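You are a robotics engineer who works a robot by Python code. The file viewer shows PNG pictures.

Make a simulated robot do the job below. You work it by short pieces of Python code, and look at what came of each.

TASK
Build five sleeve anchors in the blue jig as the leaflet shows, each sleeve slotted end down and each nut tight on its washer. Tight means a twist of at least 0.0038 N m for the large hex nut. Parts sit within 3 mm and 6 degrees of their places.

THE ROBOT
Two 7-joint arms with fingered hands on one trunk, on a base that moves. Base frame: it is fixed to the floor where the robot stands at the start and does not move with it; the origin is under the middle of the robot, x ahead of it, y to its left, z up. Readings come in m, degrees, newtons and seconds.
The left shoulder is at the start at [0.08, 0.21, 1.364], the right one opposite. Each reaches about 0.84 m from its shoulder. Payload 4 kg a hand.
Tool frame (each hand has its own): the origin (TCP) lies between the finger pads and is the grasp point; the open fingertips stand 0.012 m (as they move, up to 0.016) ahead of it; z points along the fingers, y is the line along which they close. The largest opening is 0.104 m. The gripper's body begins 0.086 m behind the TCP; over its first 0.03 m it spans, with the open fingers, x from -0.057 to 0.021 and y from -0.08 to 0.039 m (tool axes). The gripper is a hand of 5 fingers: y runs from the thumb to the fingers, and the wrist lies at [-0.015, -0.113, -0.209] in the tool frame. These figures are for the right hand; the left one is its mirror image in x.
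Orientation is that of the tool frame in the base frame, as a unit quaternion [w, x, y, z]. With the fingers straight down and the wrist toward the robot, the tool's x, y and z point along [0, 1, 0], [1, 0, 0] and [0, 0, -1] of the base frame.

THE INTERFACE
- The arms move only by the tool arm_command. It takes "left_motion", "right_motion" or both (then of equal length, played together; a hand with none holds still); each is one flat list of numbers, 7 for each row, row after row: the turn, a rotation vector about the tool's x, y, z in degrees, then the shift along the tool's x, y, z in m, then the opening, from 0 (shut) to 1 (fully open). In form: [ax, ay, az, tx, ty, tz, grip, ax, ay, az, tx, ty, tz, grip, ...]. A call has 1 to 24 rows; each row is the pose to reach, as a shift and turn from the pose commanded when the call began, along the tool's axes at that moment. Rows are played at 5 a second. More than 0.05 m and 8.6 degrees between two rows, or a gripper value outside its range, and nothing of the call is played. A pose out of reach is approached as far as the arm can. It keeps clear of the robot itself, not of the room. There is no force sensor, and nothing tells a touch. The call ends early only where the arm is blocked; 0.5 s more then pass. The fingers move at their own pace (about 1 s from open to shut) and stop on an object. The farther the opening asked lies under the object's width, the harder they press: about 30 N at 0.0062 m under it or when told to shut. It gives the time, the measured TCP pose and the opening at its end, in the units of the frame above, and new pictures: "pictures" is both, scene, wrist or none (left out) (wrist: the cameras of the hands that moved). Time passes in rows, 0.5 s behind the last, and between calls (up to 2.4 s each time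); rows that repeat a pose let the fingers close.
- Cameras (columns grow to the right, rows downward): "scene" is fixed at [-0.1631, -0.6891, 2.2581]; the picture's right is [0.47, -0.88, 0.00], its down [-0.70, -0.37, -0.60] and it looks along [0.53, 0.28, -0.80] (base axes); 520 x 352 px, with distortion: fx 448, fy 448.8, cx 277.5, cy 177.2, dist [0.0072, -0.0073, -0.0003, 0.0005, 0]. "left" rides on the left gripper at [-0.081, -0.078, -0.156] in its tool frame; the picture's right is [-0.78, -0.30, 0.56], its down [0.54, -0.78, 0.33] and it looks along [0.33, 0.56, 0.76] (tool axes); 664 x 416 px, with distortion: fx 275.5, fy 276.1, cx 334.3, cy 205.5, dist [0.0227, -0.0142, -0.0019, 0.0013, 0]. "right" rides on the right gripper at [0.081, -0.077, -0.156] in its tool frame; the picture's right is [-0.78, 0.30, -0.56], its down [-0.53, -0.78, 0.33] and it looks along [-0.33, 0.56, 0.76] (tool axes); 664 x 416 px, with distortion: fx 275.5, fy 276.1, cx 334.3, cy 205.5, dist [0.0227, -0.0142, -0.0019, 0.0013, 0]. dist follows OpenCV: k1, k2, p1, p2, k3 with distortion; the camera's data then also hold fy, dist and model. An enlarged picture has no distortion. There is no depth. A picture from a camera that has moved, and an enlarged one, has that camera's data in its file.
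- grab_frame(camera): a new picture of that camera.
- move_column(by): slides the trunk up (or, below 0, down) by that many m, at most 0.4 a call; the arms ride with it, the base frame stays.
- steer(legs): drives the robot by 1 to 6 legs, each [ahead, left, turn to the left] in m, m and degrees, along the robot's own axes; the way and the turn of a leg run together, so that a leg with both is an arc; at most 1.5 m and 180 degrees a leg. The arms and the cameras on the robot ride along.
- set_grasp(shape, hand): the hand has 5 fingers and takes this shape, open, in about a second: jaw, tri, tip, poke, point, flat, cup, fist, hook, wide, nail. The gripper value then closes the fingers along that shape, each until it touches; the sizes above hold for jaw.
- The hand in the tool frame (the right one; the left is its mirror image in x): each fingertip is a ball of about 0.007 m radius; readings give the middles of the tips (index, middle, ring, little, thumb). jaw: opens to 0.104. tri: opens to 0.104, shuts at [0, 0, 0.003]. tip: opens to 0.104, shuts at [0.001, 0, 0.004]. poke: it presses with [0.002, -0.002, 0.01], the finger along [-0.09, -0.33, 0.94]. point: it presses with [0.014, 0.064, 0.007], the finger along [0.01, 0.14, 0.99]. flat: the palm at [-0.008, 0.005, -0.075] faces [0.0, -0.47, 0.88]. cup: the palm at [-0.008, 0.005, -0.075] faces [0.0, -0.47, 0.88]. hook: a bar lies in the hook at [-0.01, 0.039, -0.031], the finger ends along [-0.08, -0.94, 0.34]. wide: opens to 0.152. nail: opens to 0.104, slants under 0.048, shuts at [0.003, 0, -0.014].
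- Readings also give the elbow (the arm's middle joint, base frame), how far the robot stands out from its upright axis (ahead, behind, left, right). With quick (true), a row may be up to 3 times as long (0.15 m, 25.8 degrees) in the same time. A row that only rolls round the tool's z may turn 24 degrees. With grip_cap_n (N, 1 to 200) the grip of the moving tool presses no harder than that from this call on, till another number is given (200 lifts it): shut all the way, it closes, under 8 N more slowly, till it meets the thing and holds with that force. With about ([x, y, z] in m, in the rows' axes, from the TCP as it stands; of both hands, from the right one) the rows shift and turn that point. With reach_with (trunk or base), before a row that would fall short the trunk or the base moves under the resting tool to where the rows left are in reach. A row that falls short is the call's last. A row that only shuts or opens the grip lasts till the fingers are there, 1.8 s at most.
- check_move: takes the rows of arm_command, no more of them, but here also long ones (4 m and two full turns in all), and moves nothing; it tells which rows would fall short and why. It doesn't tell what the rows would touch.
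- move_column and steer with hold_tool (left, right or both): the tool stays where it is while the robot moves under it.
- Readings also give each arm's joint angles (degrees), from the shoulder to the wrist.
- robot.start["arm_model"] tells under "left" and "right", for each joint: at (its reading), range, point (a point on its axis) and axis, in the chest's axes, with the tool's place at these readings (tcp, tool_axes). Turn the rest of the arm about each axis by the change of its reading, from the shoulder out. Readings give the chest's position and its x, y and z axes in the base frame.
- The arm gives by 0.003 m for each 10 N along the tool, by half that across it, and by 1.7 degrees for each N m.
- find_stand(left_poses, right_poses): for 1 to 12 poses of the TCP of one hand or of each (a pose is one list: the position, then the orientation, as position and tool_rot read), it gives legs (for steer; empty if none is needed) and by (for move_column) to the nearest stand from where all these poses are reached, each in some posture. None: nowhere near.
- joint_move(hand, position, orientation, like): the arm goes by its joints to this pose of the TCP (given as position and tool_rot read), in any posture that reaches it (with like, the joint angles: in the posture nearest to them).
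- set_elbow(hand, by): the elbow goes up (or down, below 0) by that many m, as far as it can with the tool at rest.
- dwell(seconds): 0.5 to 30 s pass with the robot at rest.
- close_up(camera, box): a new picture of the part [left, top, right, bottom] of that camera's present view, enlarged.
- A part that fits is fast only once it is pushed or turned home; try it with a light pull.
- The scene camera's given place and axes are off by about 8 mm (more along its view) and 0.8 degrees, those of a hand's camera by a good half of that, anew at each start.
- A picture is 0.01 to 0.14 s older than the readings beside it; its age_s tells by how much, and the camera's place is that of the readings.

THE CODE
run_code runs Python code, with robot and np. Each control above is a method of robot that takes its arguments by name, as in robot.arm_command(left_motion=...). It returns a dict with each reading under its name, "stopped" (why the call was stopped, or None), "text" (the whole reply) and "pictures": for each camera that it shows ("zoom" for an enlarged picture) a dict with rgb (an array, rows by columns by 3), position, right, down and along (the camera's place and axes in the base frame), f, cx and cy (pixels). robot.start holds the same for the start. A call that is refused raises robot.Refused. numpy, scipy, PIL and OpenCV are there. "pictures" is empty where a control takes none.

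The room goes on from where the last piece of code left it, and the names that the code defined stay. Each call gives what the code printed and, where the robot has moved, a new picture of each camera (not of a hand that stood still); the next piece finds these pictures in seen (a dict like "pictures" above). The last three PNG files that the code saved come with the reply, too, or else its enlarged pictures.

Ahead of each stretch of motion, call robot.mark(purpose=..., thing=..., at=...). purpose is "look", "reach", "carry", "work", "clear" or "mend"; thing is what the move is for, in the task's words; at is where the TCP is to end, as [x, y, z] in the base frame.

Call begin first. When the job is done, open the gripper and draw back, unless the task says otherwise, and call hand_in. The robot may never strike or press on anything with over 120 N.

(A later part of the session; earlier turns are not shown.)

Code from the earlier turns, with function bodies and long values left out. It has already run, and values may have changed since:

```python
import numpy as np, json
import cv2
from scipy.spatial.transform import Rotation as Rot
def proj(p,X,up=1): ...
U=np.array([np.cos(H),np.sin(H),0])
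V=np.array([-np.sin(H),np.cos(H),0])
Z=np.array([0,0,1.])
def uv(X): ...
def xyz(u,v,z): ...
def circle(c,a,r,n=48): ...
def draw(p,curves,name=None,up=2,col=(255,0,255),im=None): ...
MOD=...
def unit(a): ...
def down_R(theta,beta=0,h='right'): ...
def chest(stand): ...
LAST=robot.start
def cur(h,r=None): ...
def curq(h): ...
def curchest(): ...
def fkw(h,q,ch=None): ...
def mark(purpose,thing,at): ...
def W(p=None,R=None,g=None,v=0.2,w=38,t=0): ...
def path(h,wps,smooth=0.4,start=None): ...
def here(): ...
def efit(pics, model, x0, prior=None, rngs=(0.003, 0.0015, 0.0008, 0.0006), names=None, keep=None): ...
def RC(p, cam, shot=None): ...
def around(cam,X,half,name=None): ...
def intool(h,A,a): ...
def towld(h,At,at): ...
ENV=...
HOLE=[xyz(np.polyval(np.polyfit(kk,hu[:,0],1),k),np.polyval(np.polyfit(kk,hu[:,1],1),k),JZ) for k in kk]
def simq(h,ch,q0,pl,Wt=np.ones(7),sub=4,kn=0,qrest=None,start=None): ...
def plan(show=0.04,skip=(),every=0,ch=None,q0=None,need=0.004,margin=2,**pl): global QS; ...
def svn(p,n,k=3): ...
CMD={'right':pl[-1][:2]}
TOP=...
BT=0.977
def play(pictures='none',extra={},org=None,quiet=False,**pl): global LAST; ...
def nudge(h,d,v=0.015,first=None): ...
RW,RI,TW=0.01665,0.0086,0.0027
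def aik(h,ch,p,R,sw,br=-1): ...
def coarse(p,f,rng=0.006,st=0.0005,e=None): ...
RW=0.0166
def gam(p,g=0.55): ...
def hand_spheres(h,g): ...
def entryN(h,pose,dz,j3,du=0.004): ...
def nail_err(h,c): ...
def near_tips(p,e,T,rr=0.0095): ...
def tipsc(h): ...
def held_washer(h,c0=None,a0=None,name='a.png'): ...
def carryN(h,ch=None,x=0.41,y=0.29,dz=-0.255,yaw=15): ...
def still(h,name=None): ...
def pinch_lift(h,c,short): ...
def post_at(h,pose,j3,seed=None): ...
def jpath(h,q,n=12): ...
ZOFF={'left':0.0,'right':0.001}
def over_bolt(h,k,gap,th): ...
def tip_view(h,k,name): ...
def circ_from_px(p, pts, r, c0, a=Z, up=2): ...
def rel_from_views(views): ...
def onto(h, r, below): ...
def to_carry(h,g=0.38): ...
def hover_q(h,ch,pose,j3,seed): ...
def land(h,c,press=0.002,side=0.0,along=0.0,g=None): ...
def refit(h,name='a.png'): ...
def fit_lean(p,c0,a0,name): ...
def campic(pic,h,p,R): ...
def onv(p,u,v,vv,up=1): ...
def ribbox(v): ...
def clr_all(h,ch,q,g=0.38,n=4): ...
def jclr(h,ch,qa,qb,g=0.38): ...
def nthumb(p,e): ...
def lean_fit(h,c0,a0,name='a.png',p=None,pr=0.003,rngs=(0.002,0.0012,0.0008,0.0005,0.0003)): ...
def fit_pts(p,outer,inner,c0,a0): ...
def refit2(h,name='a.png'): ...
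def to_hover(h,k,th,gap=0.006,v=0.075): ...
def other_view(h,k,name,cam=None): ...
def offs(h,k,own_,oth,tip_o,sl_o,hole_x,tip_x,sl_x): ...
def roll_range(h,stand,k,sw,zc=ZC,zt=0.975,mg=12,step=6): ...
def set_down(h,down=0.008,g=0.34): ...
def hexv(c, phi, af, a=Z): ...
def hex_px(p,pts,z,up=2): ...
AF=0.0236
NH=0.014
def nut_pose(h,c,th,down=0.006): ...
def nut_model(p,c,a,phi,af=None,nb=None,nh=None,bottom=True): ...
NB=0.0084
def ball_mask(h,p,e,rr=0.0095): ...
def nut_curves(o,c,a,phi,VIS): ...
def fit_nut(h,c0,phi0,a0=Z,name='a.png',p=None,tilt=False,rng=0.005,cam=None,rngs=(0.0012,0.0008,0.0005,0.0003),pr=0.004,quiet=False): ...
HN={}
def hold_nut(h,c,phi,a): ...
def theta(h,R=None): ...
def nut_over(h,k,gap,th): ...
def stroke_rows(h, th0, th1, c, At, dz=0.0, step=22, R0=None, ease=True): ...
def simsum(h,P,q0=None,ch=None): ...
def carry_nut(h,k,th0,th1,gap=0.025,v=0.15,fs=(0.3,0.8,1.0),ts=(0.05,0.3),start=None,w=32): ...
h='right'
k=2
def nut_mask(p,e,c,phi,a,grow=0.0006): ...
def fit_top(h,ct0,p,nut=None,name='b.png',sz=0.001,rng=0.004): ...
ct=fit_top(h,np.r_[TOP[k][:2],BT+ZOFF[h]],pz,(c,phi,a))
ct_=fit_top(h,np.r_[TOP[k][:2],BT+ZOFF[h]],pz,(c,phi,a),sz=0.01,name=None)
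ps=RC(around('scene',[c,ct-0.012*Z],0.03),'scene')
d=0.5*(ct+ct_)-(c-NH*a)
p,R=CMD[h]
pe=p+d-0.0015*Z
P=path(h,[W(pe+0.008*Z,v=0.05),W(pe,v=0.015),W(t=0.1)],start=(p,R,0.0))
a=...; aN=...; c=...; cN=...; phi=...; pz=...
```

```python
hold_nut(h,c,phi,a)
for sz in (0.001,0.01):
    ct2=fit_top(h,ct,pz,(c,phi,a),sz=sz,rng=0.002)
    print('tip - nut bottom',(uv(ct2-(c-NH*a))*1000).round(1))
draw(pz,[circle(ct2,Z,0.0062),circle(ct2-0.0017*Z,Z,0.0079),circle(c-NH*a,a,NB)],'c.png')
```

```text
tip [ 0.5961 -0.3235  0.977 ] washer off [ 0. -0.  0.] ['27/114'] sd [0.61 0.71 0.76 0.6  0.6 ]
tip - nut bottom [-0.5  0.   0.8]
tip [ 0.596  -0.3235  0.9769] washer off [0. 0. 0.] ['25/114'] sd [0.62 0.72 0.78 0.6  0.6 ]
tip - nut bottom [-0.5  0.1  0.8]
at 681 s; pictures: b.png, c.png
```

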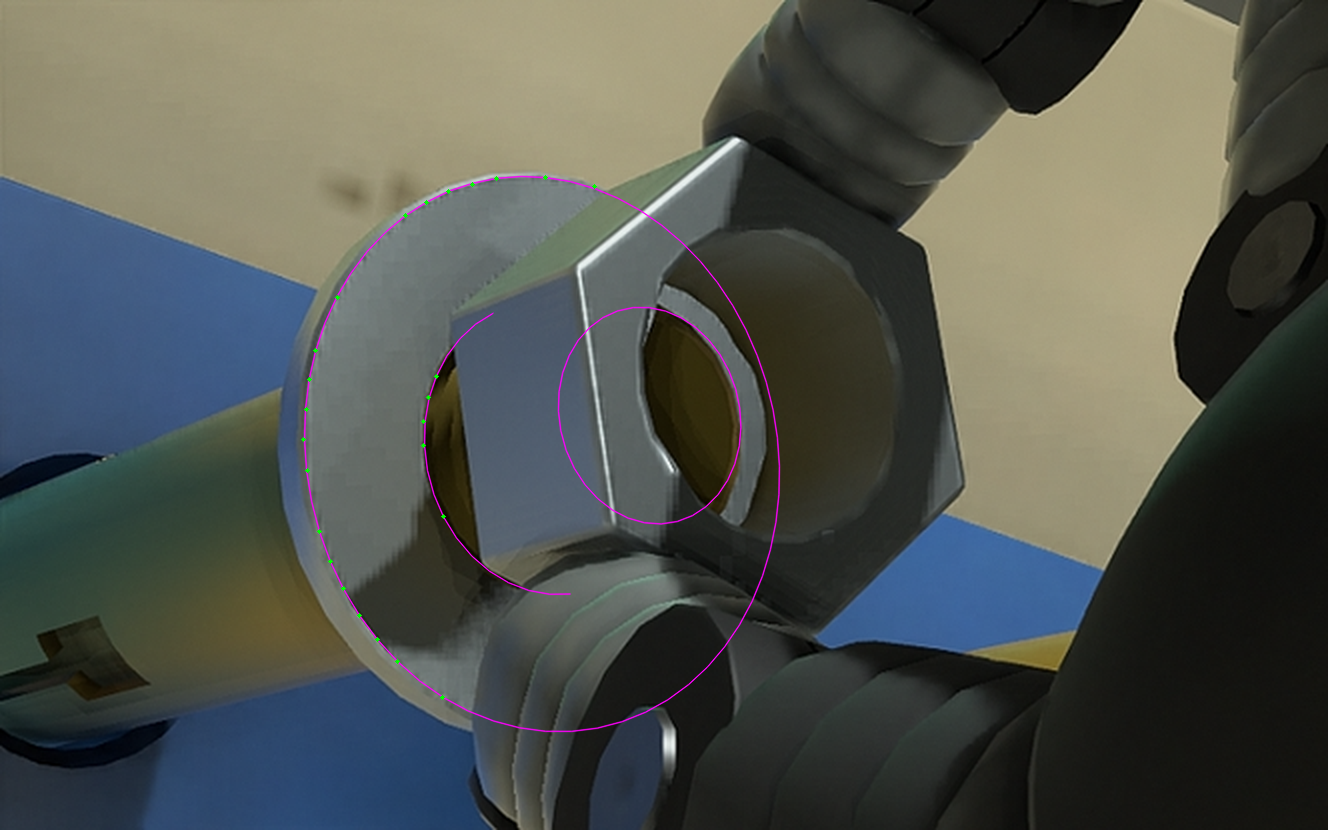

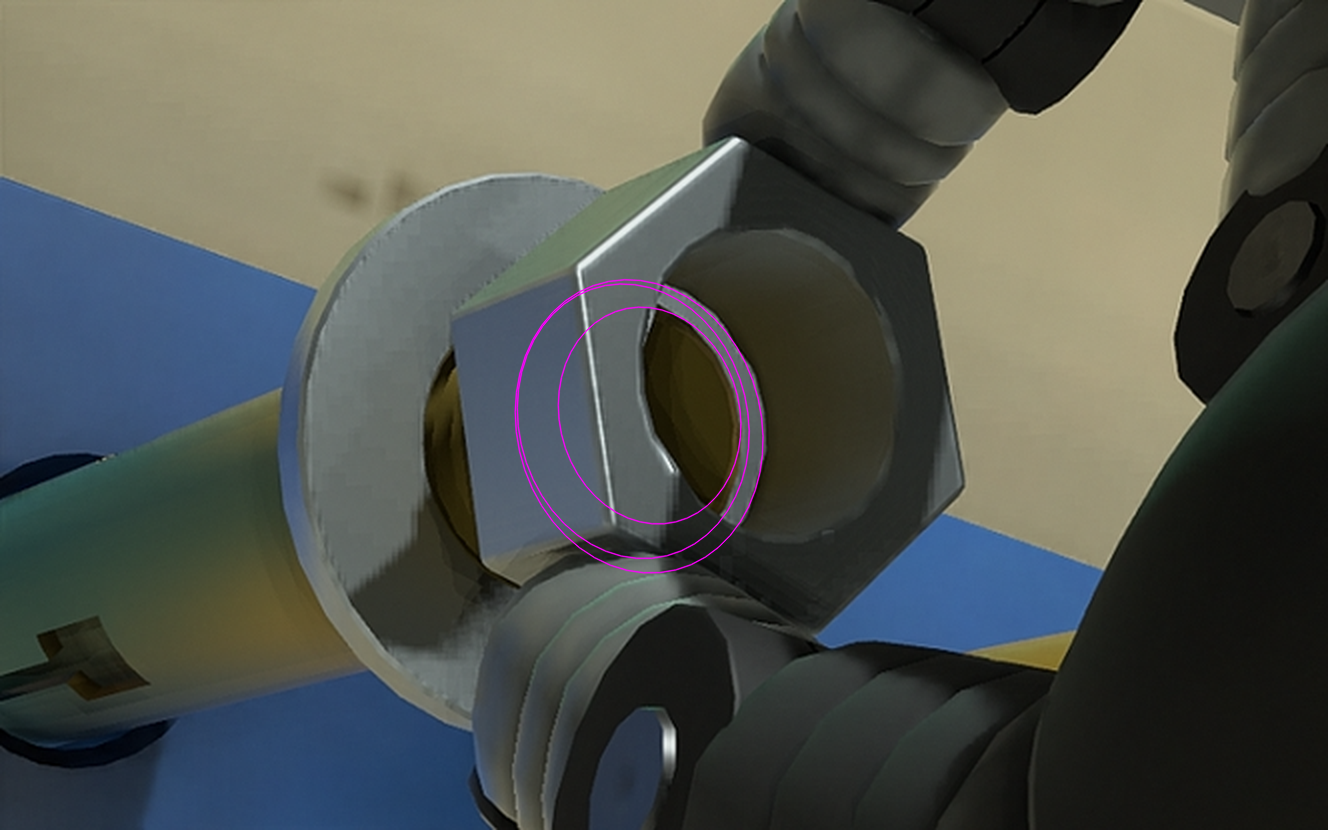

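```python
def look_nut(h,ct0,names=('a.png','b.png'),save=None,held=True,nut=None,rng=0.002):
    if held: cN,aN=towld(h,*HN[h][:2]); ph=theta(h)+HN[h][2]
    else: cN,ph,aN=nut
    pz=RC(around(h,[cN,cN-0.03*Z],0.022),h)
    if save: svn(pz,save,2)
    c,phi,a=fit_nut(h,cN,ph,aN,name=names[0],p=pz,tilt=True,rng=rng)
    ct=fit_top(h,ct0,pz,(c,phi,a),sz=0.002,rng=rng,name=names[1]); dd=uv(ct-(c-NH*a))*1000
    print('tip - nut bottom',dd.round(1),' gap to washer',round(11.3-dd[2],1),' flat offset',round((phi-theta(h)+30)%60-30,1)); return c,phi,a,ct,pz
mark('work','hex nut',CMD[h][0]-0.003*Z)
r=nudge(h,-0.003*Z+xyz(-0.0003,0,0)-xyz(0,0,0),v=0.01)
c,phi,a,ct2,pz=look_nut(h,ct2,save='z0.png')
```

```text
right at [ 0.597  -0.3223  0.986 ] off mm [ 3.1 -0.   2.8] raw off [ 2.2 -0.2  3.3] deg 0.48 w 0.0205 q [30.5, 71.1, -113.2, 61.0, 109.1, -88.4, -140.4] elbow [ 0.507 -0.501  1.339]
nut top [ 0.5979 -0.3227  0.9909] phi 171.3 tilt [-0.8  0. ] ['85/135'] in tool [ 0.3 -0.9 -4.9] [0.3 0.6]
tip [ 0.5973 -0.3223  0.977 ] washer off [-0. -0.  0.] ['31/114'] sd [0.62 0.71 0.72 0.6  0.6 ]
tip - nut bottom [-0.7  0.4  0. ]  gap to washer 11.3  flat offset 1.7
at 682 s; pictures: scene, z0.png, a.png, b.png
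```

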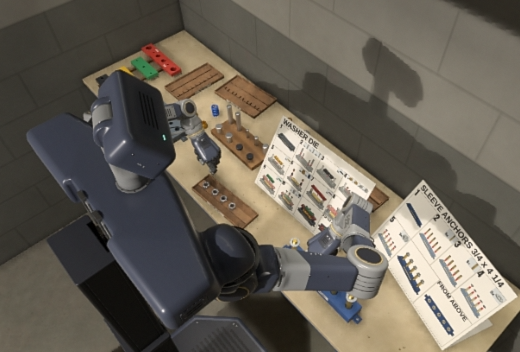

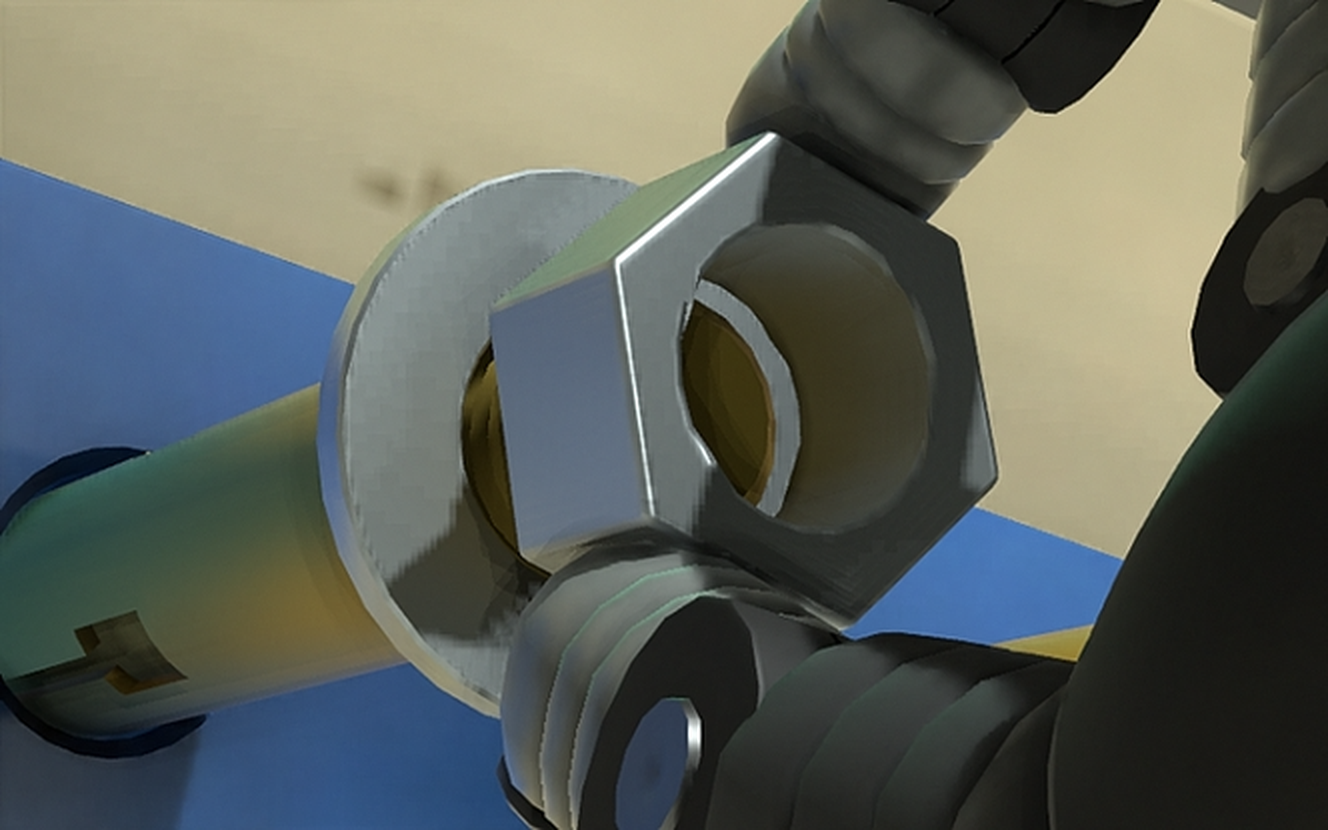

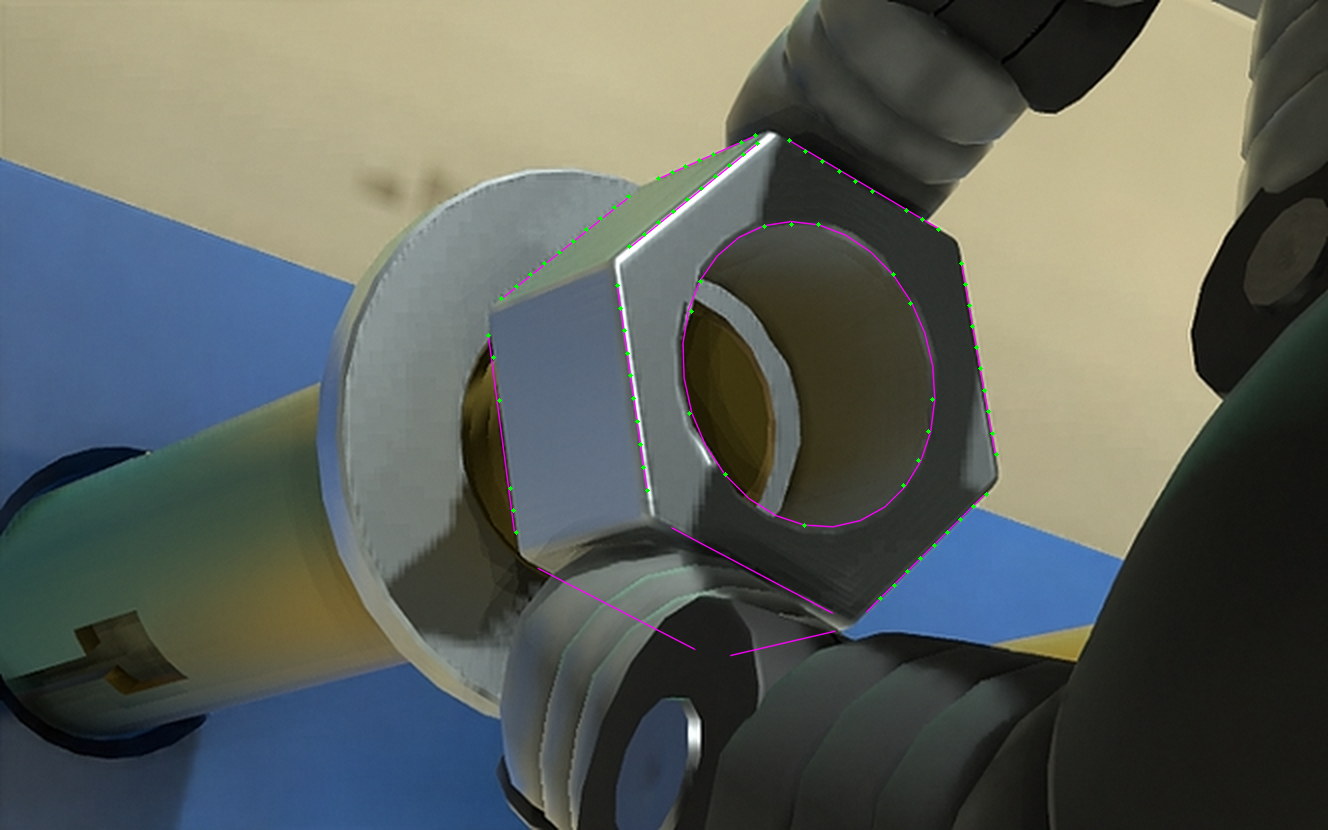

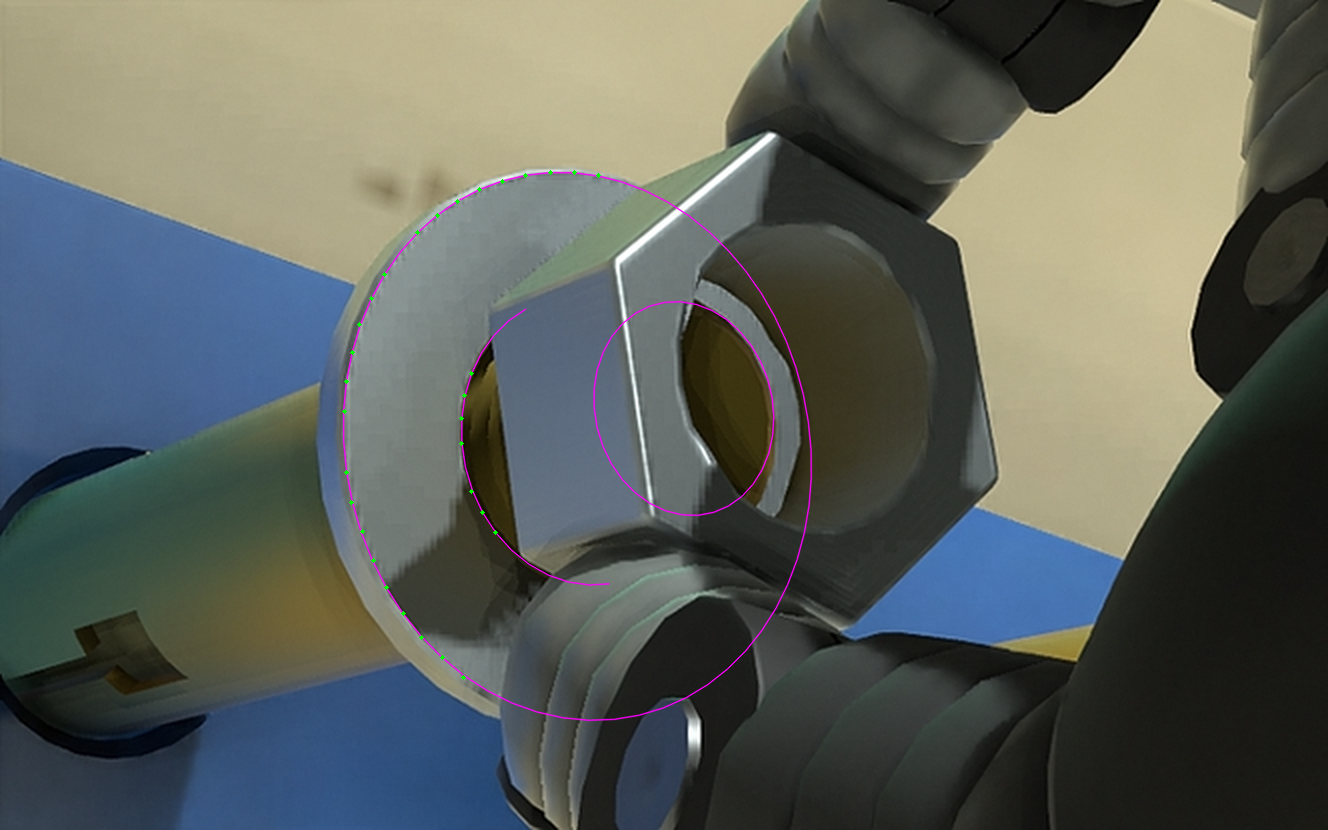

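```python
hold_nut(h,c,phi,a)
At=np.r_[0.0003,-0.0008,0]; p,R=CMD[h]
P=stroke_rows(h,170,-10,p+R@At,At,dz=-0.0003,step=14,R0=R)
if plan(right=P,skip=('b2',),every=2):
    mark('work','hex nut',P[-1][0]); t0=LAST['time_s']; r=play(right=P,org=CMD); print(LAST['time_s']-t0)
    c,phi,a,ct2,pz=look_nut(h,ct2,save='z0.png',rng=0.003)
```

```text
right 14 rows; end q [  97.   28. -126.  108.   -5.  -64.   49.] miss 0.0 limit margin 10.0 (j1 row 13) max step 36.0
[[  32.   70. -113.   60.  110.  -87. -137.]
 [  43.   68. -111.   65.  114.  -77. -118.]
 [  54.   67. -113.   75.  113.  -62.  -98.]
 [  64.   68. -118.   86.  107.  -42.  -73.]
 [  64.   75. -131.   97.   79.  -16.  -18.]
 [  84.   51. -122.  105.   29.  -40.   22.]
 [  96.   32. -125.  108.    1.  -60.   44.]]
clearance: [('right hand b1', 22, 6), ('right hand b3', 26, 5)]
14 rows: every row is in reach
NOT OK
at 682 s; pictures: scene
```

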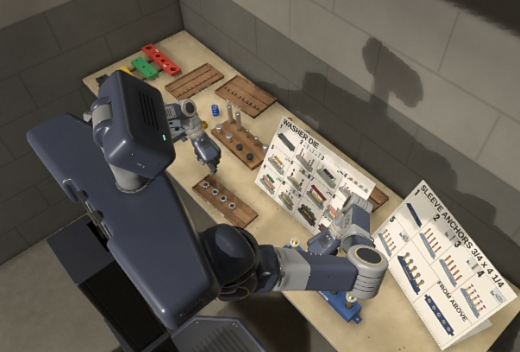

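```python
print(here())
def stroke_eval(h,stand,zc,k,sw,th0,th1,br=-1,step=10):
    ch=chest((*stand,zc)); c=np.r_[TOP[k][:2],0.982]
    q,E,d=aik(h,ch,c,down_R(th0),sw,br)
    P=stroke_rows(h,th0,th1,c,np.zeros(3),step=step,ease=False); Q=np.vstack([q,simq(h,ch,q,P,sub=2)])
    lo,hi=MOD[h]['rng'].T; mg=np.degrees(np.minimum(Q-lo,hi-Q)); j=np.unravel_index(mg.argmin(),mg.shape)
    return mg.min(),j[1]+1,np.degrees(np.abs(np.diff(Q,axis=0)).max())/step,np.degrees(np.abs(Q[:,5]).min()),np.degrees(Q[0]),np.degrees(Q[-1]),d
for sw in range(-60,121,15):
    q,E,d=aik('right',curchest(),cur('right')[0],cur('right')[1],sw,-1); print(sw,np.degrees(q).round(0))
```

```text
(array([ 0.1908, -0.1294,  1.4309]), np.float64(0.16118457923472063), [0.1333, -0.1839, -19.3])
-60 [ -40.   51.   82.   67.  -62. -116.  161.]
-45 [ -36.   43.   67.   67.  -47. -123.  167.]
-30 [ -30.   36.   49.   67.  -30. -128.  175.]
-15 [ -18.   31.   27.   67.  -11. -131. -175.]
0 [  -1.   29.    0.   67.    9. -131. -164.]
15 [  15.   31.  -27.   67.   28. -129. -154.]
30 [  27.   36.  -49.   67.   46. -124. -146.]
45 [  34.   43.  -67.   67.   61. -117. -140.]
60 [  37.   51.  -82.   67.   75. -109. -137.]
75 [  37.   59.  -94.   67.   88. -101. -135.]
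90 [  36.   67. -106.   67.  100.  -93. -136.]
105 [  32.   75. -118.   67.  113.  -85. -138.]
120 [  28.   82. -129.   67.  126.  -78. -142.]
at 682 s; pictures: none, as the robot has not moved
```

```python
res=[]
for zc in (1.43,1.38,1.33):
  for ub,vb in ((0.19,-0.13),(0.16,-0.13),(0.16,-0.22)):
    for sw in (60,75,90,100):
      for th0 in (170,190,210):
        m,j,st,j6,qa,qb,d=stroke_eval('right',(ub,vb,0),zc,2,sw,th0,th0-180,step=15)
        res.append((m,j,st,j6,zc,ub,vb,sw,th0,qa,qb,d))
res.sort(key=lambda r:-r[0])
for r_ in res[:25]: print(round(r_[0]),'j',r_[1],'rate',round(r_[2],2),'j6',round(r_[3]),r_[4:9],r_[9].round(0),r_[10].round(0),round(r_[11],3))
print()
for r_ in res:
    if r_[4]==1.43 and r_[5]==0.19: print(round(r_[0]),'j',r_[1],'rate',round(r_[2],2),'j6',round(r_[3]),r_[4:9],r_[9].round(0),r_[10].round(0),round(r_[11],3))
```

```text
23 j 6 rate 2.09 j6 34 (1.43, 0.16, -0.22, 90, 170) [  17.   67. -102.   52.  105.  -92. -135.] [  61.   19. -102.   99.  -12.  -73.   57.] 0.539
20 j 6 rate 2.1 j6 36 (1.38, 0.16, -0.22, 90, 170) [  20.   72. -101.   61.  108.  -95. -129.] [  50.   35. -101.  106.    0.  -83.   68.] 0.519
20 j 3 rate 3.29 j6 18 (1.43, 0.16, -0.22, 100, 190) [  10.   71. -110.   51.  107.  -94. -149.] [  61.   38. -112.  101.    7.  -60.   52.] 0.544
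19 j 6 rate 2.41 j6 27 (1.38, 0.19, -0.13, 100, 190) [  31.   77. -112.   74.  104.  -96. -146.] [  83.   50. -118.  115.   19.  -57.   42.] 0.479
18 j 3 rate 2.69 j6 16 (1.38, 0.16, -0.13, 100, 170) [  31.   77. -110.   64.  112.  -94. -139.] [  70.   47. -112.  110.   10.  -71.   66.] 0.509
18 j 6 rate 3.33 j6 18 (1.38, 0.16, -0.22, 100, 190) [  13.   76. -109.   59.  110.  -97. -145.] [  53.   53. -111.  108.   16.  -65.   63.] 0.524
18 j 6 rate 3.13 j6 18 (1.33, 0.16, -0.13, 100, 170) [  33.   82. -108.   70.  115.  -97. -135.] [  62.   64. -110.  116.   22.  -75.   77.] 0.493
18 j 3 rate 2.72 j6 15 (1.33, 0.19, -0.13, 100, 170) [  38.   83. -109.   79.  115.  -94. -131.] [  68.   60. -113.  122.   17.  -78.   76.] 0.464
18 j 3 rate 4.04 j6 15 (1.38, 0.16, -0.22, 100, 170) [  19.   77. -109.   61.  117.  -90. -131.] [  44.   50. -108.  106.   10.  -82.   83.] 0.519
17 j 6 rate 1.78 j6 39 (1.43, 0.16, -0.22, 90, 190) [  11.   67. -102.   51.   98.  -98. -148.] [  70.   25. -108.  101.    3.  -61.   36.] 0.544
17 j 7 rate 2.59 j6 26 (1.43, 0.16, -0.13, 100, 190) [  24.   71. -112.   57.  101.  -95. -155.] [  80.   42. -116.  102.   17.  -51.   35.] 0.528
17 j 3 rate 2.6 j6 16 (1.43, 0.16, -0.13, 100, 170) [  28.   71. -112.   56.  109.  -91. -143.] [  79.   34. -115.  103.    0.  -65.   56.] 0.53
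17 j 6 rate 2.18 j6 37 (1.33, 0.16, -0.22, 90, 170) [  22.   77.  -99.   66.  111.  -98. -125.] [  42.   52. -101.  112.   15.  -89.   80.] 0.503
17 j 6 rate 1.24 j6 54 (1.43, 0.16, -0.22, 75, 170) [  18.   60.  -89.   52.   92.  -98. -134.] [  86.    4. -114.   99.  -20.  -69.   41.] 0.539
16 j 3 rate 2.86 j6 16 (1.38, 0.19, -0.13, 100, 170) [  36.   77. -112.   74.  111.  -91. -134.] [  80.   41. -118.  115.    4.  -73.   61.] 0.482
16 j 6 rate 2.71 j6 26 (1.38, 0.16, -0.13, 100, 190) [  27.   77. -110.   65.  104.  -99. -151.] [  74.   55. -114.  110.   23.  -55.   46.] 0.507
16 j 6 rate 1.8 j6 40 (1.38, 0.16, -0.13, 90, 170) [  33.   72. -102.   64.  104.  -99. -137.] [  77.   34. -108.  110.    4.  -73.   51.] 0.509
16 j 1 rate 1.75 j6 38 (1.43, 0.16, -0.13, 90, 170) [  30.   67. -103.   56.  100.  -95. -142.] [  91.   22. -115.  103.   -4.  -64.   41.] 0.53
16 j 1 rate 1.68 j6 40 (1.38, 0.19, -0.13, 90, 170) [  38.   72. -104.   74.  103.  -96. -133.] [  91.   30. -118.  115.   -0.  -73.   47.] 0.482
16 j 3 rate 3.03 j6 14 (1.43, 0.16, -0.22, 100, 170) [  15.   71. -111.   52.  114.  -88. -136.] [  59.   23. -103.   99.   -9.  -74.   61.] 0.539
15 j 6 rate 1.56 j6 44 (1.43, 0.16, -0.13, 90, 190) [  25.   67. -104.   57.   93. -100. -154.] [  91.   29. -112.  102.   16.  -55.   18.] 0.528
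15 j 6 rate 2.84 j6 26 (1.33, 0.19, -0.13, 100, 190) [  33.   83. -109.   80.  108. -100. -143.] [  74.   66. -115.  121.   27.  -59.   54.] 0.462
15 j 6 rate 1.79 j6 42 (1.33, 0.19, -0.13, 90, 170) [  39.   77. -101.   79.  107. -100. -129.] [  75.   44. -109.  122.   11.  -82.   59.] 0.464
15 j 1 rate 2.25 j6 26 (1.43, 0.19, -0.13, 100, 190) [  28.   72. -114.   67.  101.  -93. -150.] [  92.   39. -123.  107.   14.  -51.   31.] 0.501
15 j 6 rate 3.33 j6 15 (1.33, 0.16, -0.22, 100, 190) [  16.   82. -107.   65.  113. -100. -141.] [  46.   70. -111.  114.   27.  -66.   74.] 0.508

15 j 1 rate 2.25 j6 26 (1.43, 0.19, -0.13, 100, 190) [  28.   72. -114.   67.  101.  -93. -150.] [  92.   39. -123.  107.   14.  -51.   31.] 0.501
11 j 7 rate 1.98 j6 33 (1.43, 0.19, -0.13, 100, 210) [  25.   72. -115.   71.   93.  -96. -161.] [  85.   49. -120.  103.   38.  -40.    8.] 0.49
11 j 1 rate 2.9 j6 16 (1.43, 0.19, -0.13, 100, 170) [  33.   72. -114.   66.  108.  -88. -138.] [  96.   29. -126.  108.   -4.  -64.   50.] 0.503
10 j 1 rate 1.28 j6 50 (1.43, 0.19, -0.13, 90, 210) [  28.   67. -108.   71.   84. -101. -161.] [  97.   35. -115.  103.   38.  -51.  -11.] 0.49
6 j 6 rate 1.36 j6 49 (1.43, 0.19, -0.13, 60, 170) [  37.   50.  -82.   66.   75. -109. -138.] [ 94. -47. -55. 108. -13. -49. -43.] 0.503
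4 j 1 rate 2.27 j6 53 (1.43, 0.19, -0.13, 75, 210) [  30.   58.  -97.   71.   72. -110. -163.] [ 100.   31. -115.  103.   37.  -53.  -15.] 0.49
3 j 1 rate 1.48 j6 44 (1.43, 0.19, -0.13, 90, 190) [  31.   67. -107.   67.   93.  -98. -149.] [ 104.   29. -124.  107.   14.  -54.   17.] 0.501
3 j 1 rate 2.05 j6 53 (1.43, 0.19, -0.13, 75, 190) [  32.   58.  -95.   67.   80. -106. -150.] [ 101.   31. -123.  107.   14.  -54.   19.] 0.501
2 j 1 rate 1.65 j6 38 (1.43, 0.19, -0.13, 90, 170) [  35.   67. -106.   66.  100.  -93. -137.] [ 105.   24. -129.  108.   -6.  -64.   43.] 0.503
2 j 1 rate 1.74 j6 54 (1.43, 0.19, -0.13, 75, 170) [  37.   59.  -95.   66.   88. -101. -136.] [ 104.   24. -129.  108.   -6.  -64.   43.] 0.503
1 j 6 rate 0.81 j6 64 (1.43, 0.19, -0.13, 60, 190) [  32.   50.  -82.   67.   67. -114. -152.] [ 83. -26. -55. 107.   4. -64. -47.] 0.501
-3 j 6 rate 0.81 j6 75 (1.43, 0.19, -0.13, 60, 210) [  30.   49.  -84.   71.   58. -118. -167.] [ 83. -14. -59. 103.  19. -75. -58.] 0.49
at 682 s; pictures: none, as the robot has not moved
```

```python
def stroke(h,th0,th1,At,dz=0.0,start=None,q0=None,jmax=19,smax=18,g=0.0,first=8):
    p,R0=(start or CMD[h])[:2]; c=p+R0@At; q0=curq(h) if q0 is None else q0
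    def pose(t):
        R=Rot.from_rotvec(np.radians(t*(th1-th0))*Z).as_matrix()@R0; return (c+t*dz*Z-R@At,R,g)
    tot=abs(th1-th0); n=int(np.ceil(tot/5)); ts=np.linspace(0,1,n+1)
    Q=np.vstack([q0,simq(h,curchest(),q0,[pose(t) for t in ts[1:]],sub=1)]); dq=np.degrees(np.abs(np.diff(Q,axis=0)).max(1)); dq[0]=dq[1]
    mid=(ts[1:]+ts[:-1])/2*tot; lim=np.minimum(smax,first+0.45*np.minimum(mid,tot-mid))
    dt=np.maximum(dq/jmax,tot/n/lim); dt=np.convolve(np.r_[dt[0],dt,dt[-1]],[.25,.5,.25],'valid'); T=np.r_[0,np.cumsum(dt)]; m=int(np.ceil(T[-1]))
    return [pose(t) for t in np.interp(np.linspace(0,T[-1],m+1)[1:],T,ts)]
P=stroke(h,170,-10,At,dz=-0.0003)
print([round(theta(h,x[1])) for x in P])
if plan(right=P,skip=('b2',)):
    mark('work','hex nut',P[-1][0]); t0=LAST['time_s']; r=play(right=P,org=CMD); print(LAST['time_s']-t0)
    c,phi,a,ct2,pz=look_nut(h,ct2,save='z0.png',rng=0.003)
```

```text
[160, 145, 127, 110, 92, 75, 64, 56, 50, 43, 31, 15, 0, -10]
right 14 rows; end q [  98.   28. -127.  108.   -5.  -64.   49.] miss 0.0 limit margin 9.0 (j1 row 13) max step 19.0
clearance: [('right hand b1', 22, 4), ('right hand b3', 26, 4)]
14 rows: every row is in reach
right at [ 0.5975 -0.3223  0.9847] off mm [2.1 0.8 1.7] raw off [1.2 0.5 2.8] deg 0.37 w 0.0209 q [90.9, 32.9, -125.1, 108.8, -3.9, -64.9, 55.7] elbow [ 0.247 -0.511  1.182]
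3.699999999999932
nut top [ 0.5967 -0.3222  0.9896] phi -8.3 tilt [-1.8  0.2] ['80/135'] in tool [-0.  -0.7 -5. ] [-0.1 -1.5]
tip [ 0.5966 -0.3217  0.9779] washer off [-0.  0.  0.] ['20/114'] sd [0.63 0.8  1.02 0.6  0.6 ]
tip - nut bottom [-0.6  0.6  2.2]  gap to washer 9.1  flat offset 1.6
at 686 s; pictures: scene, right, z0.png, a.png, b.png
```

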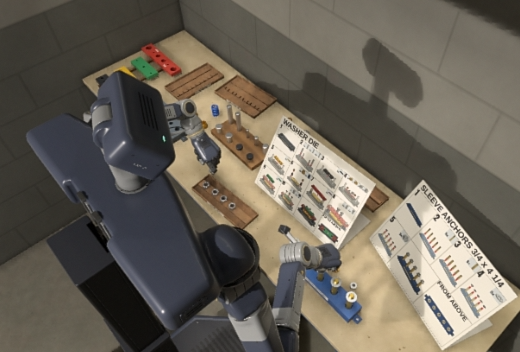

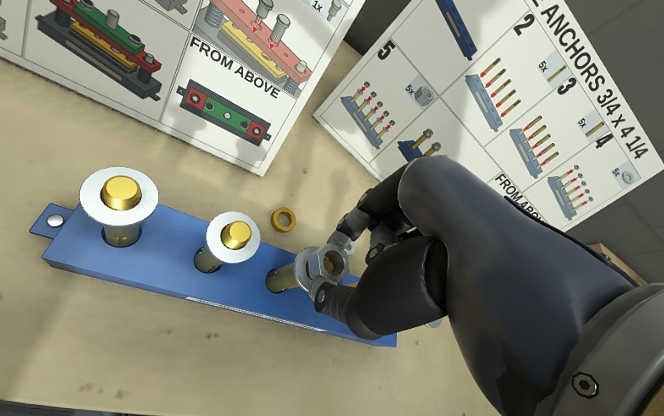

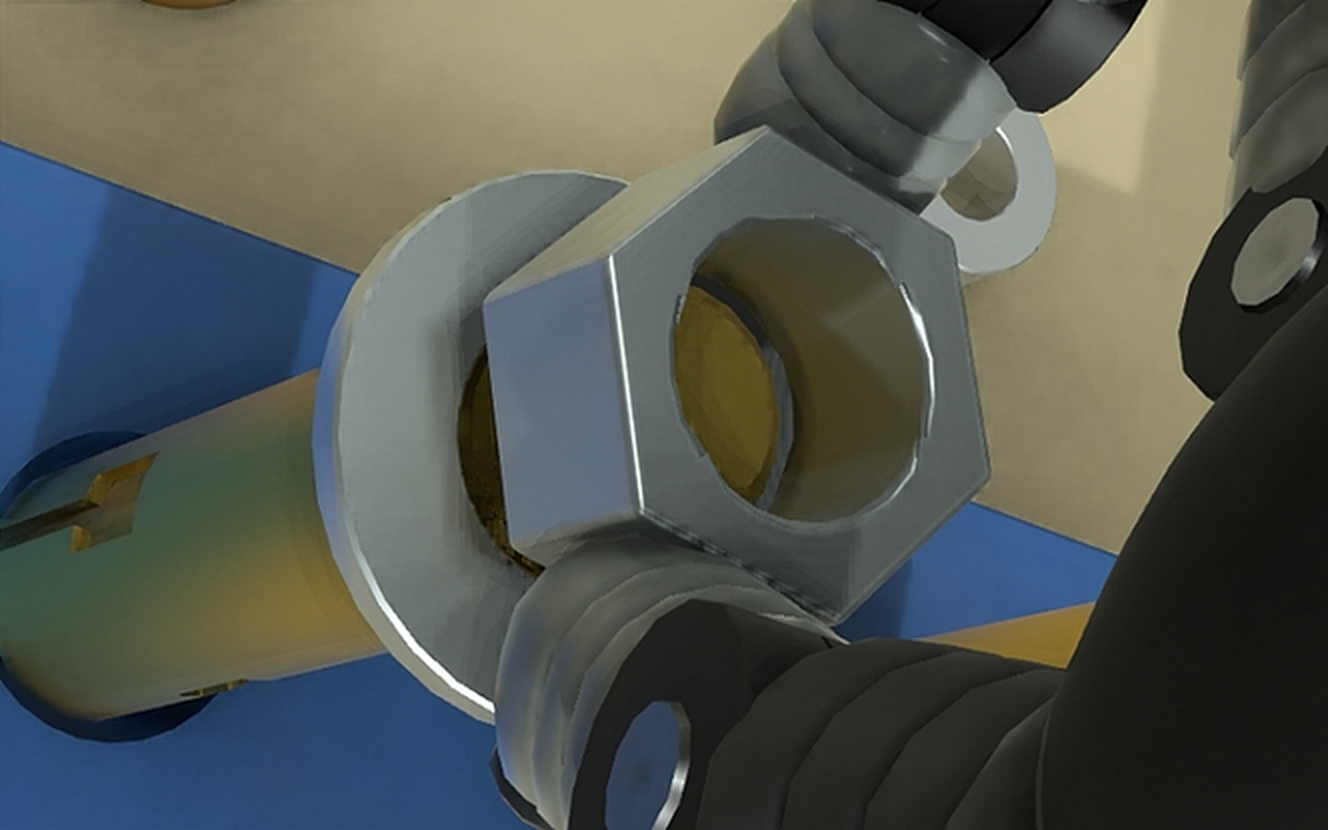

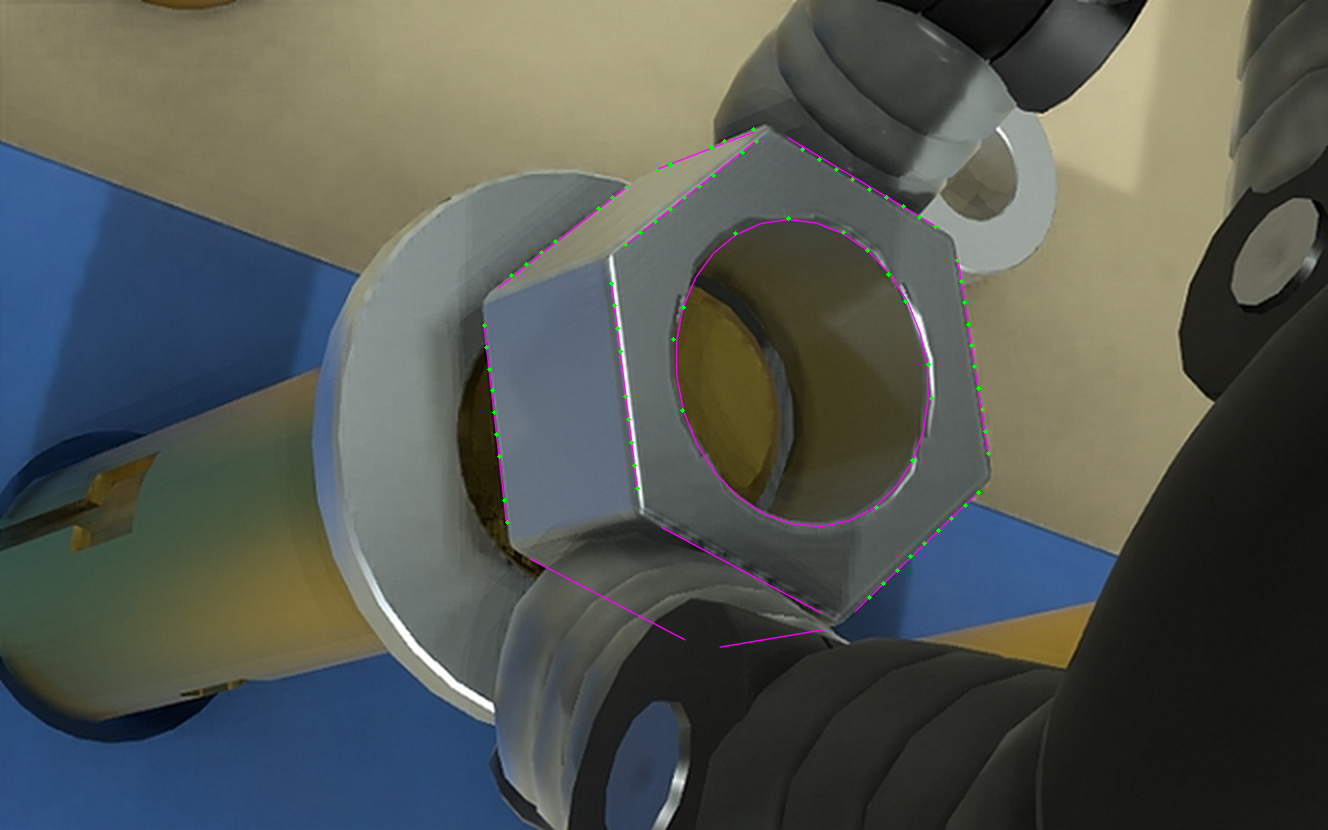

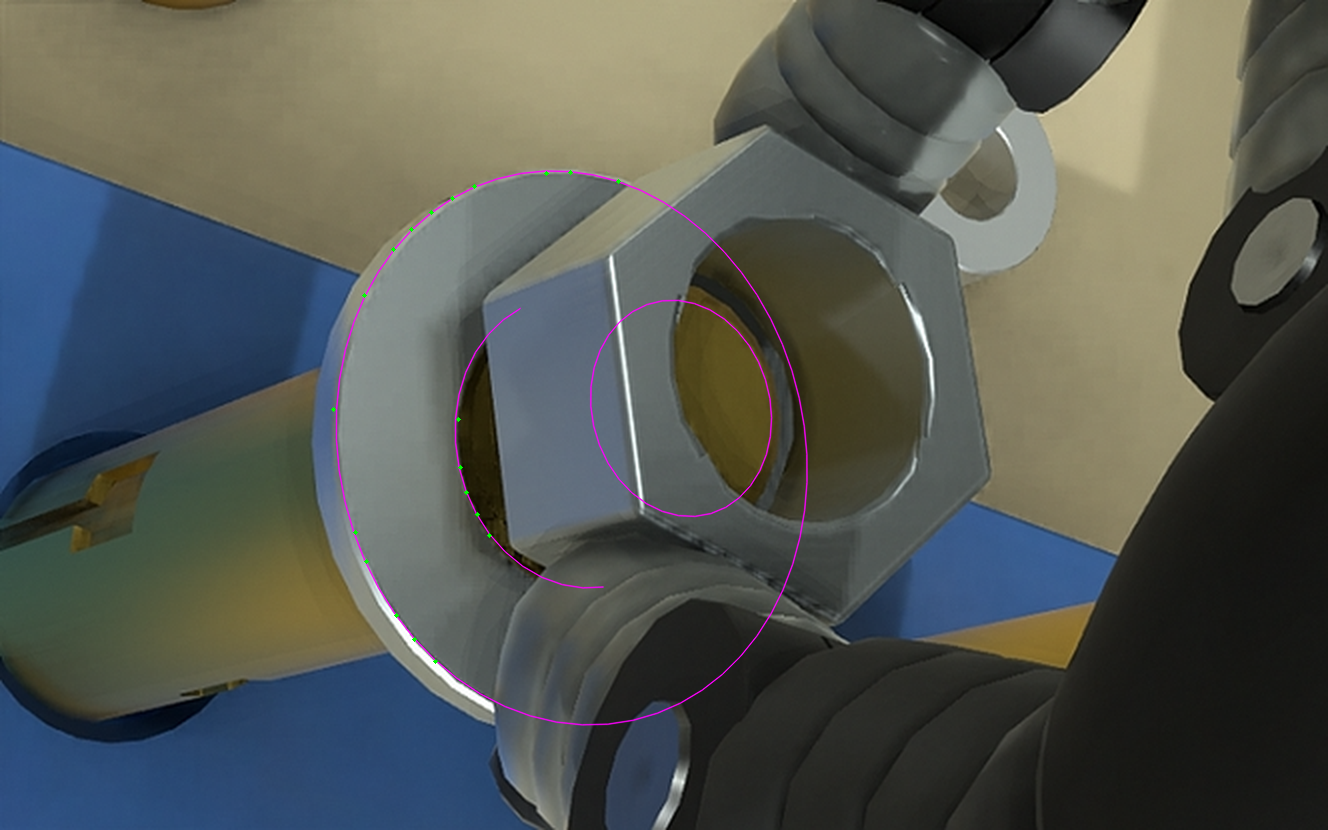

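```python
RT=ENV['b0'][1]
for k_ in range(5): ENV[f'w{k_}']=(np.r_[HOLE[k_][:2],0.9645],RT,np.array([0.0166,0.0166,0.0015]))
def back_rows(h,th0,th1,At,dz=0.0,go=0.40,start=None,q0=None,gend=0.31):
    p,R=(start or CMD[h])[:2]
    B=stroke(h,th0,th1,At,dz=dz,start=(p,R),q0=q0,jmax=24,smax=23.5,g=go,first=14)
    B[-1]=(*B[-1][:2],gend)
    return [(p,R,go)]+B
At=np.r_[0.0002,-0.0007,0]
P=back_rows(h,-10,170,At,dz=0.0009)
print([round(theta(h,x[1])) for x in P])
if plan(right=P,skip=('b2','w2')):
    mark('work','hex nut',P[-1][0]); t0=LAST['time_s']; r=play(right=P,org=CMD); print(LAST['time_s']-t0)
    c,phi,a,ct2,pz=look_nut(h,ct2,save='z0.png',rng=0.003,held=False,nut=(c,phi,Z)); print('nut in tool',(intool(h,c,a)[0]*1000).round(1))
```

```text
[-10, 7, 29, 46, 52, 57, 66, 84, 107, 130, 153, 170]
right 12 rows; end q [  30.   70. -112.   60.  107.  -90. -141.] miss 0.0 limit margin 3.0 (j3 row 5) max step 54.0
clearance: [('right hand b1', 14, 7), ('right hand w1', 15, 7), ('right hand b3', 17, 7), ('right hand w3', 17, 7)]
12 rows: every row is in reach
NOT OK
at 686 s; pictures: scene
```

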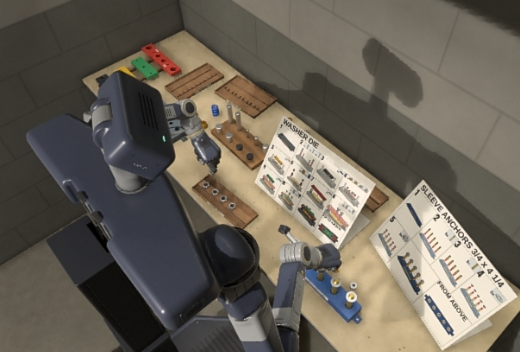

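```python
def swiv(h,q,ch):
    p,R=fkw(h,q,ch); sws=np.arange(-30,150,2.0); return sws[np.argmin([np.abs(aik(h,ch,p,R,s,int(np.sign(q[5])))[0]-q)[:4].sum() for s in sws])]
print('swivel now',swiv('right',curq('right'),curchest()))
def grid(h,stand,k,zc=1.43,ths=range(-60,241,20),sws=(30,45,60,75,90,105)):
    ch=chest((*stand,0,zc)); c=np.r_[TOP[k][:2],0.98]; s=1 if h=='right' else -1; lo,hi=MOD[h]['rng'].T
    print(h,stand,'h',k,'   ',' '.join(f'{s*t:8d}' for t in ths))
    for sw in sws:
        row=[]
        for t in ths:
            q,E,d=aik(h,ch,c,down_R(s*t),sw,-1); mg=np.degrees(np.minimum(q-lo,hi-q)); row.append(f'{mg.min():3.0f}j{mg.argmin()+1}/{abs(np.degrees(q[5])):2.0f}'[:8].rjust(8))
        print(f'   sw {sw:4d}              ',' '.join(row))
grid('right',(0.19,-0.13),2); grid('right',(0.16,-0.30),2); grid('left',(0.16,-0.30),0); grid('left',(0.16,-0.30),4)
```

```text
swivel now 48.0
right (0.19, -0.13) h 2          -60      -40      -20        0       20       40       60       80      100      120      140      160      180      200      220      240
   sw   30                10j6/10  23j1/90   5j1/74  32j4/62  34j4/59  38j1/65  11j1/76  28j6/87  18j6/97   9j6/10   1j6/11  -5j6/12 -10j6/12 -13j6/12 -14j6/12 -13j6/12
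   sw   45                 9j6/10  22j6/93  20j3/76   9j1/61   3j1/54   6j1/57  15j1/66  27j1/77  27j6/88  17j6/98   9j6/10   1j6/11  -4j6/11  -8j6/12 -10j6/12 -10j6/12
   sw   60                10j6/10  22j6/93  20j3/77  19j3/60  14j1/49  14j1/48  20j1/55  29j1/66  37j6/78  26j6/89  17j6/98   9j6/10   3j6/11  -1j6/11  -4j6/11  -4j6/11
   sw   75                13j6/10  23j3/92  18j3/77  17j3/59  20j3/44  22j1/39  26j1/45  33j1/56  42j1/68  36j6/79  26j6/89  17j6/98  11j6/10   7j6/10   3j7/11  -6j7/11
   sw   90                19j6/96  18j3/88  14j3/75  14j3/58  16j3/40  20j3/30  25j3/33  30j3/45  34j3/58  37j3/70  34j6/81  26j6/89  19j6/96  15j6/10   6j7/10  -5j7/10
   sw  105                16j3/89  12j3/83   9j3/73   9j3/56  11j3/37  14j3/22  18j3/22  21j3/34  24j3/49  26j3/62  28j3/73  29j3/82  27j7/88  16j7/91   6j7/93  -3j7/94
right (0.16, -0.3) h 2          -60      -40      -20        0       20       40       60       80      100      120      140      160      180      200      220      240
   sw   30                 3j6/11  12j6/10  24j6/91  38j6/77  45j4/65  46j4/60  52j4/63  44j6/71  33j6/82  23j6/92  14j6/10   7j6/10   2j6/11  -1j6/11  -6j7/11  -6j6/12
   sw   45                 3j6/11  11j6/10  23j6/92  37j6/78  41j3/64  44j3/55  51j3/56  52j6/63  42j6/73  31j6/84  21j6/94  12j6/10   6j6/10   2j6/11  -2j7/11  -3j6/11
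   sw   60                 6j6/10  13j6/10  24j6/91  38j6/77  36j3/62  38j3/51  43j3/47  50j3/53  51j6/64  39j6/76  28j6/87  18j6/97  11j6/10   6j6/10   2j7/11  -4j7/11
   sw   75                10j6/10  16j6/99  26j6/89  32j3/76  30j3/60  32j3/45  36j3/39  41j3/43  47j3/54  47j6/68  35j6/80  24j6/91  16j6/99  11j6/10   4j7/10  -8j7/10
   sw   90                17j6/98  22j6/93  28j3/85  25j3/72  24j3/57  25j3/40  28j3/30  32j3/33  36j3/45  40j3/60  42j6/73  30j6/85  21j6/94  15j6/10   4j7/10  -7j7/10
   sw  105                17j7/90  23j3/86  20j3/79  18j3/68  17j3/53  18j3/36  20j3/22  23j3/23  26j3/37  29j3/53  31j3/67  33j3/80  25j6/90  16j7/95   4j7/97  -6j7/97
left (0.16, -0.3) h 0           60       40       20        0      -20      -40      -60      -80     -100     -120     -140     -160     -180     -200     -220     -240
   sw   30                 5j6/11  16j6/99  30j6/85  33j3/71  25j1/61  27j1/61  37j1/67  38j6/77  27j6/88  17j6/98   9j6/10   2j6/11  -3j6/11  -7j6/12  -9j6/12  -9j6/12
   sw   45                 5j6/11  15j6/10  28j6/87  33j3/71  33j3/59  34j1/54  39j1/59  47j6/68  36j6/79  25j6/90  16j6/99   8j6/10   2j6/11  -3j6/11  -5j6/12  -7j6/12
   sw   60                 7j6/10  16j6/99  29j6/86  30j3/71  30j3/56  35j3/48  41j3/50  49j3/58  45j6/70  34j6/81  23j6/92  14j6/10   8j6/10   3j6/11  -0j6/11  -2j7/11
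   sw   75                11j6/10  19j6/96  29j3/85  26j3/69  26j3/53  29j3/41  34j3/40  40j3/48  46j3/60  42j6/73  31j6/84  21j6/94  14j6/10   9j6/10   4j7/10  -7j7/11
   sw   90                18j6/97  24j6/91  23j3/81  21j3/67  21j3/50  23j3/35  27j3/30  32j3/37  36j3/51  39j3/65  38j6/77  28j6/87  20j6/95  15j6/10   5j7/10  -6j7/10
   sw  105                17j7/89  19j3/84  16j3/76  14j3/64  14j3/47  16j3/29  19j3/19  23j3/27  26j3/42  28j3/57  30j3/71  32j3/81  26j6/89  16j7/94   5j7/96  -5j7/96
left (0.16, -0.3) h 4           60       40       20        0      -20      -40      -60      -80     -100     -120     -140     -160     -180     -200     -220     -240
   sw   30                17j6/98  17j6/98  24j6/91  34j6/81  45j6/70  54j6/61  58j6/57  55j6/60  47j6/68  38j6/77  15j4/84  -2j4/90  -2j4/98  -2j4/10  -3j7/10  -2j4/10
   sw   45                17j6/98  17j6/98  24j6/91  33j6/82  45j6/70  57j6/58  63j6/52  62j6/53  54j6/61  41j4/72  15j4/82  -2j4/90  -2j4/98  -2j4/10  -3j7/10  -2j4/10
   sw   60                18j6/97  19j6/96  25j6/90  34j6/81  47j6/68  56j3/55  58j3/46  63j3/46  57j4/54  41j4/67  15j4/80  -2j4/90  -2j4/98  -2j4/10  -3j7/10  -2j4/10
   sw   75                20j6/95  22j6/93  28j6/87  37j6/78  46j3/65  46j3/51  47j3/40  51j3/38  55j3/47  41j4/61  15j4/78  -2j4/90  -2j4/98  -2j4/10  -3j7/10  -2j4/10
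   sw   90                23j6/92  26j6/89  32j6/83  38j3/74  36j3/61  35j3/47  37j3/34  39j3/30  43j3/40  41j4/56  15j4/76  -2j4/90  -2j4/98  -2j4/10  -3j7/10  -2j4/10
   sw  105                24j4/89  31j6/84  30j3/77  28j3/68  26j3/57  25j3/42  26j3/27  28j3/21  31j3/33  27j5/52  15j4/74  -2j4/90  -2j4/98  -2j4/10  -3j7/10  -2j4/10
at 686 s; pictures: none, as the robot has not moved
```

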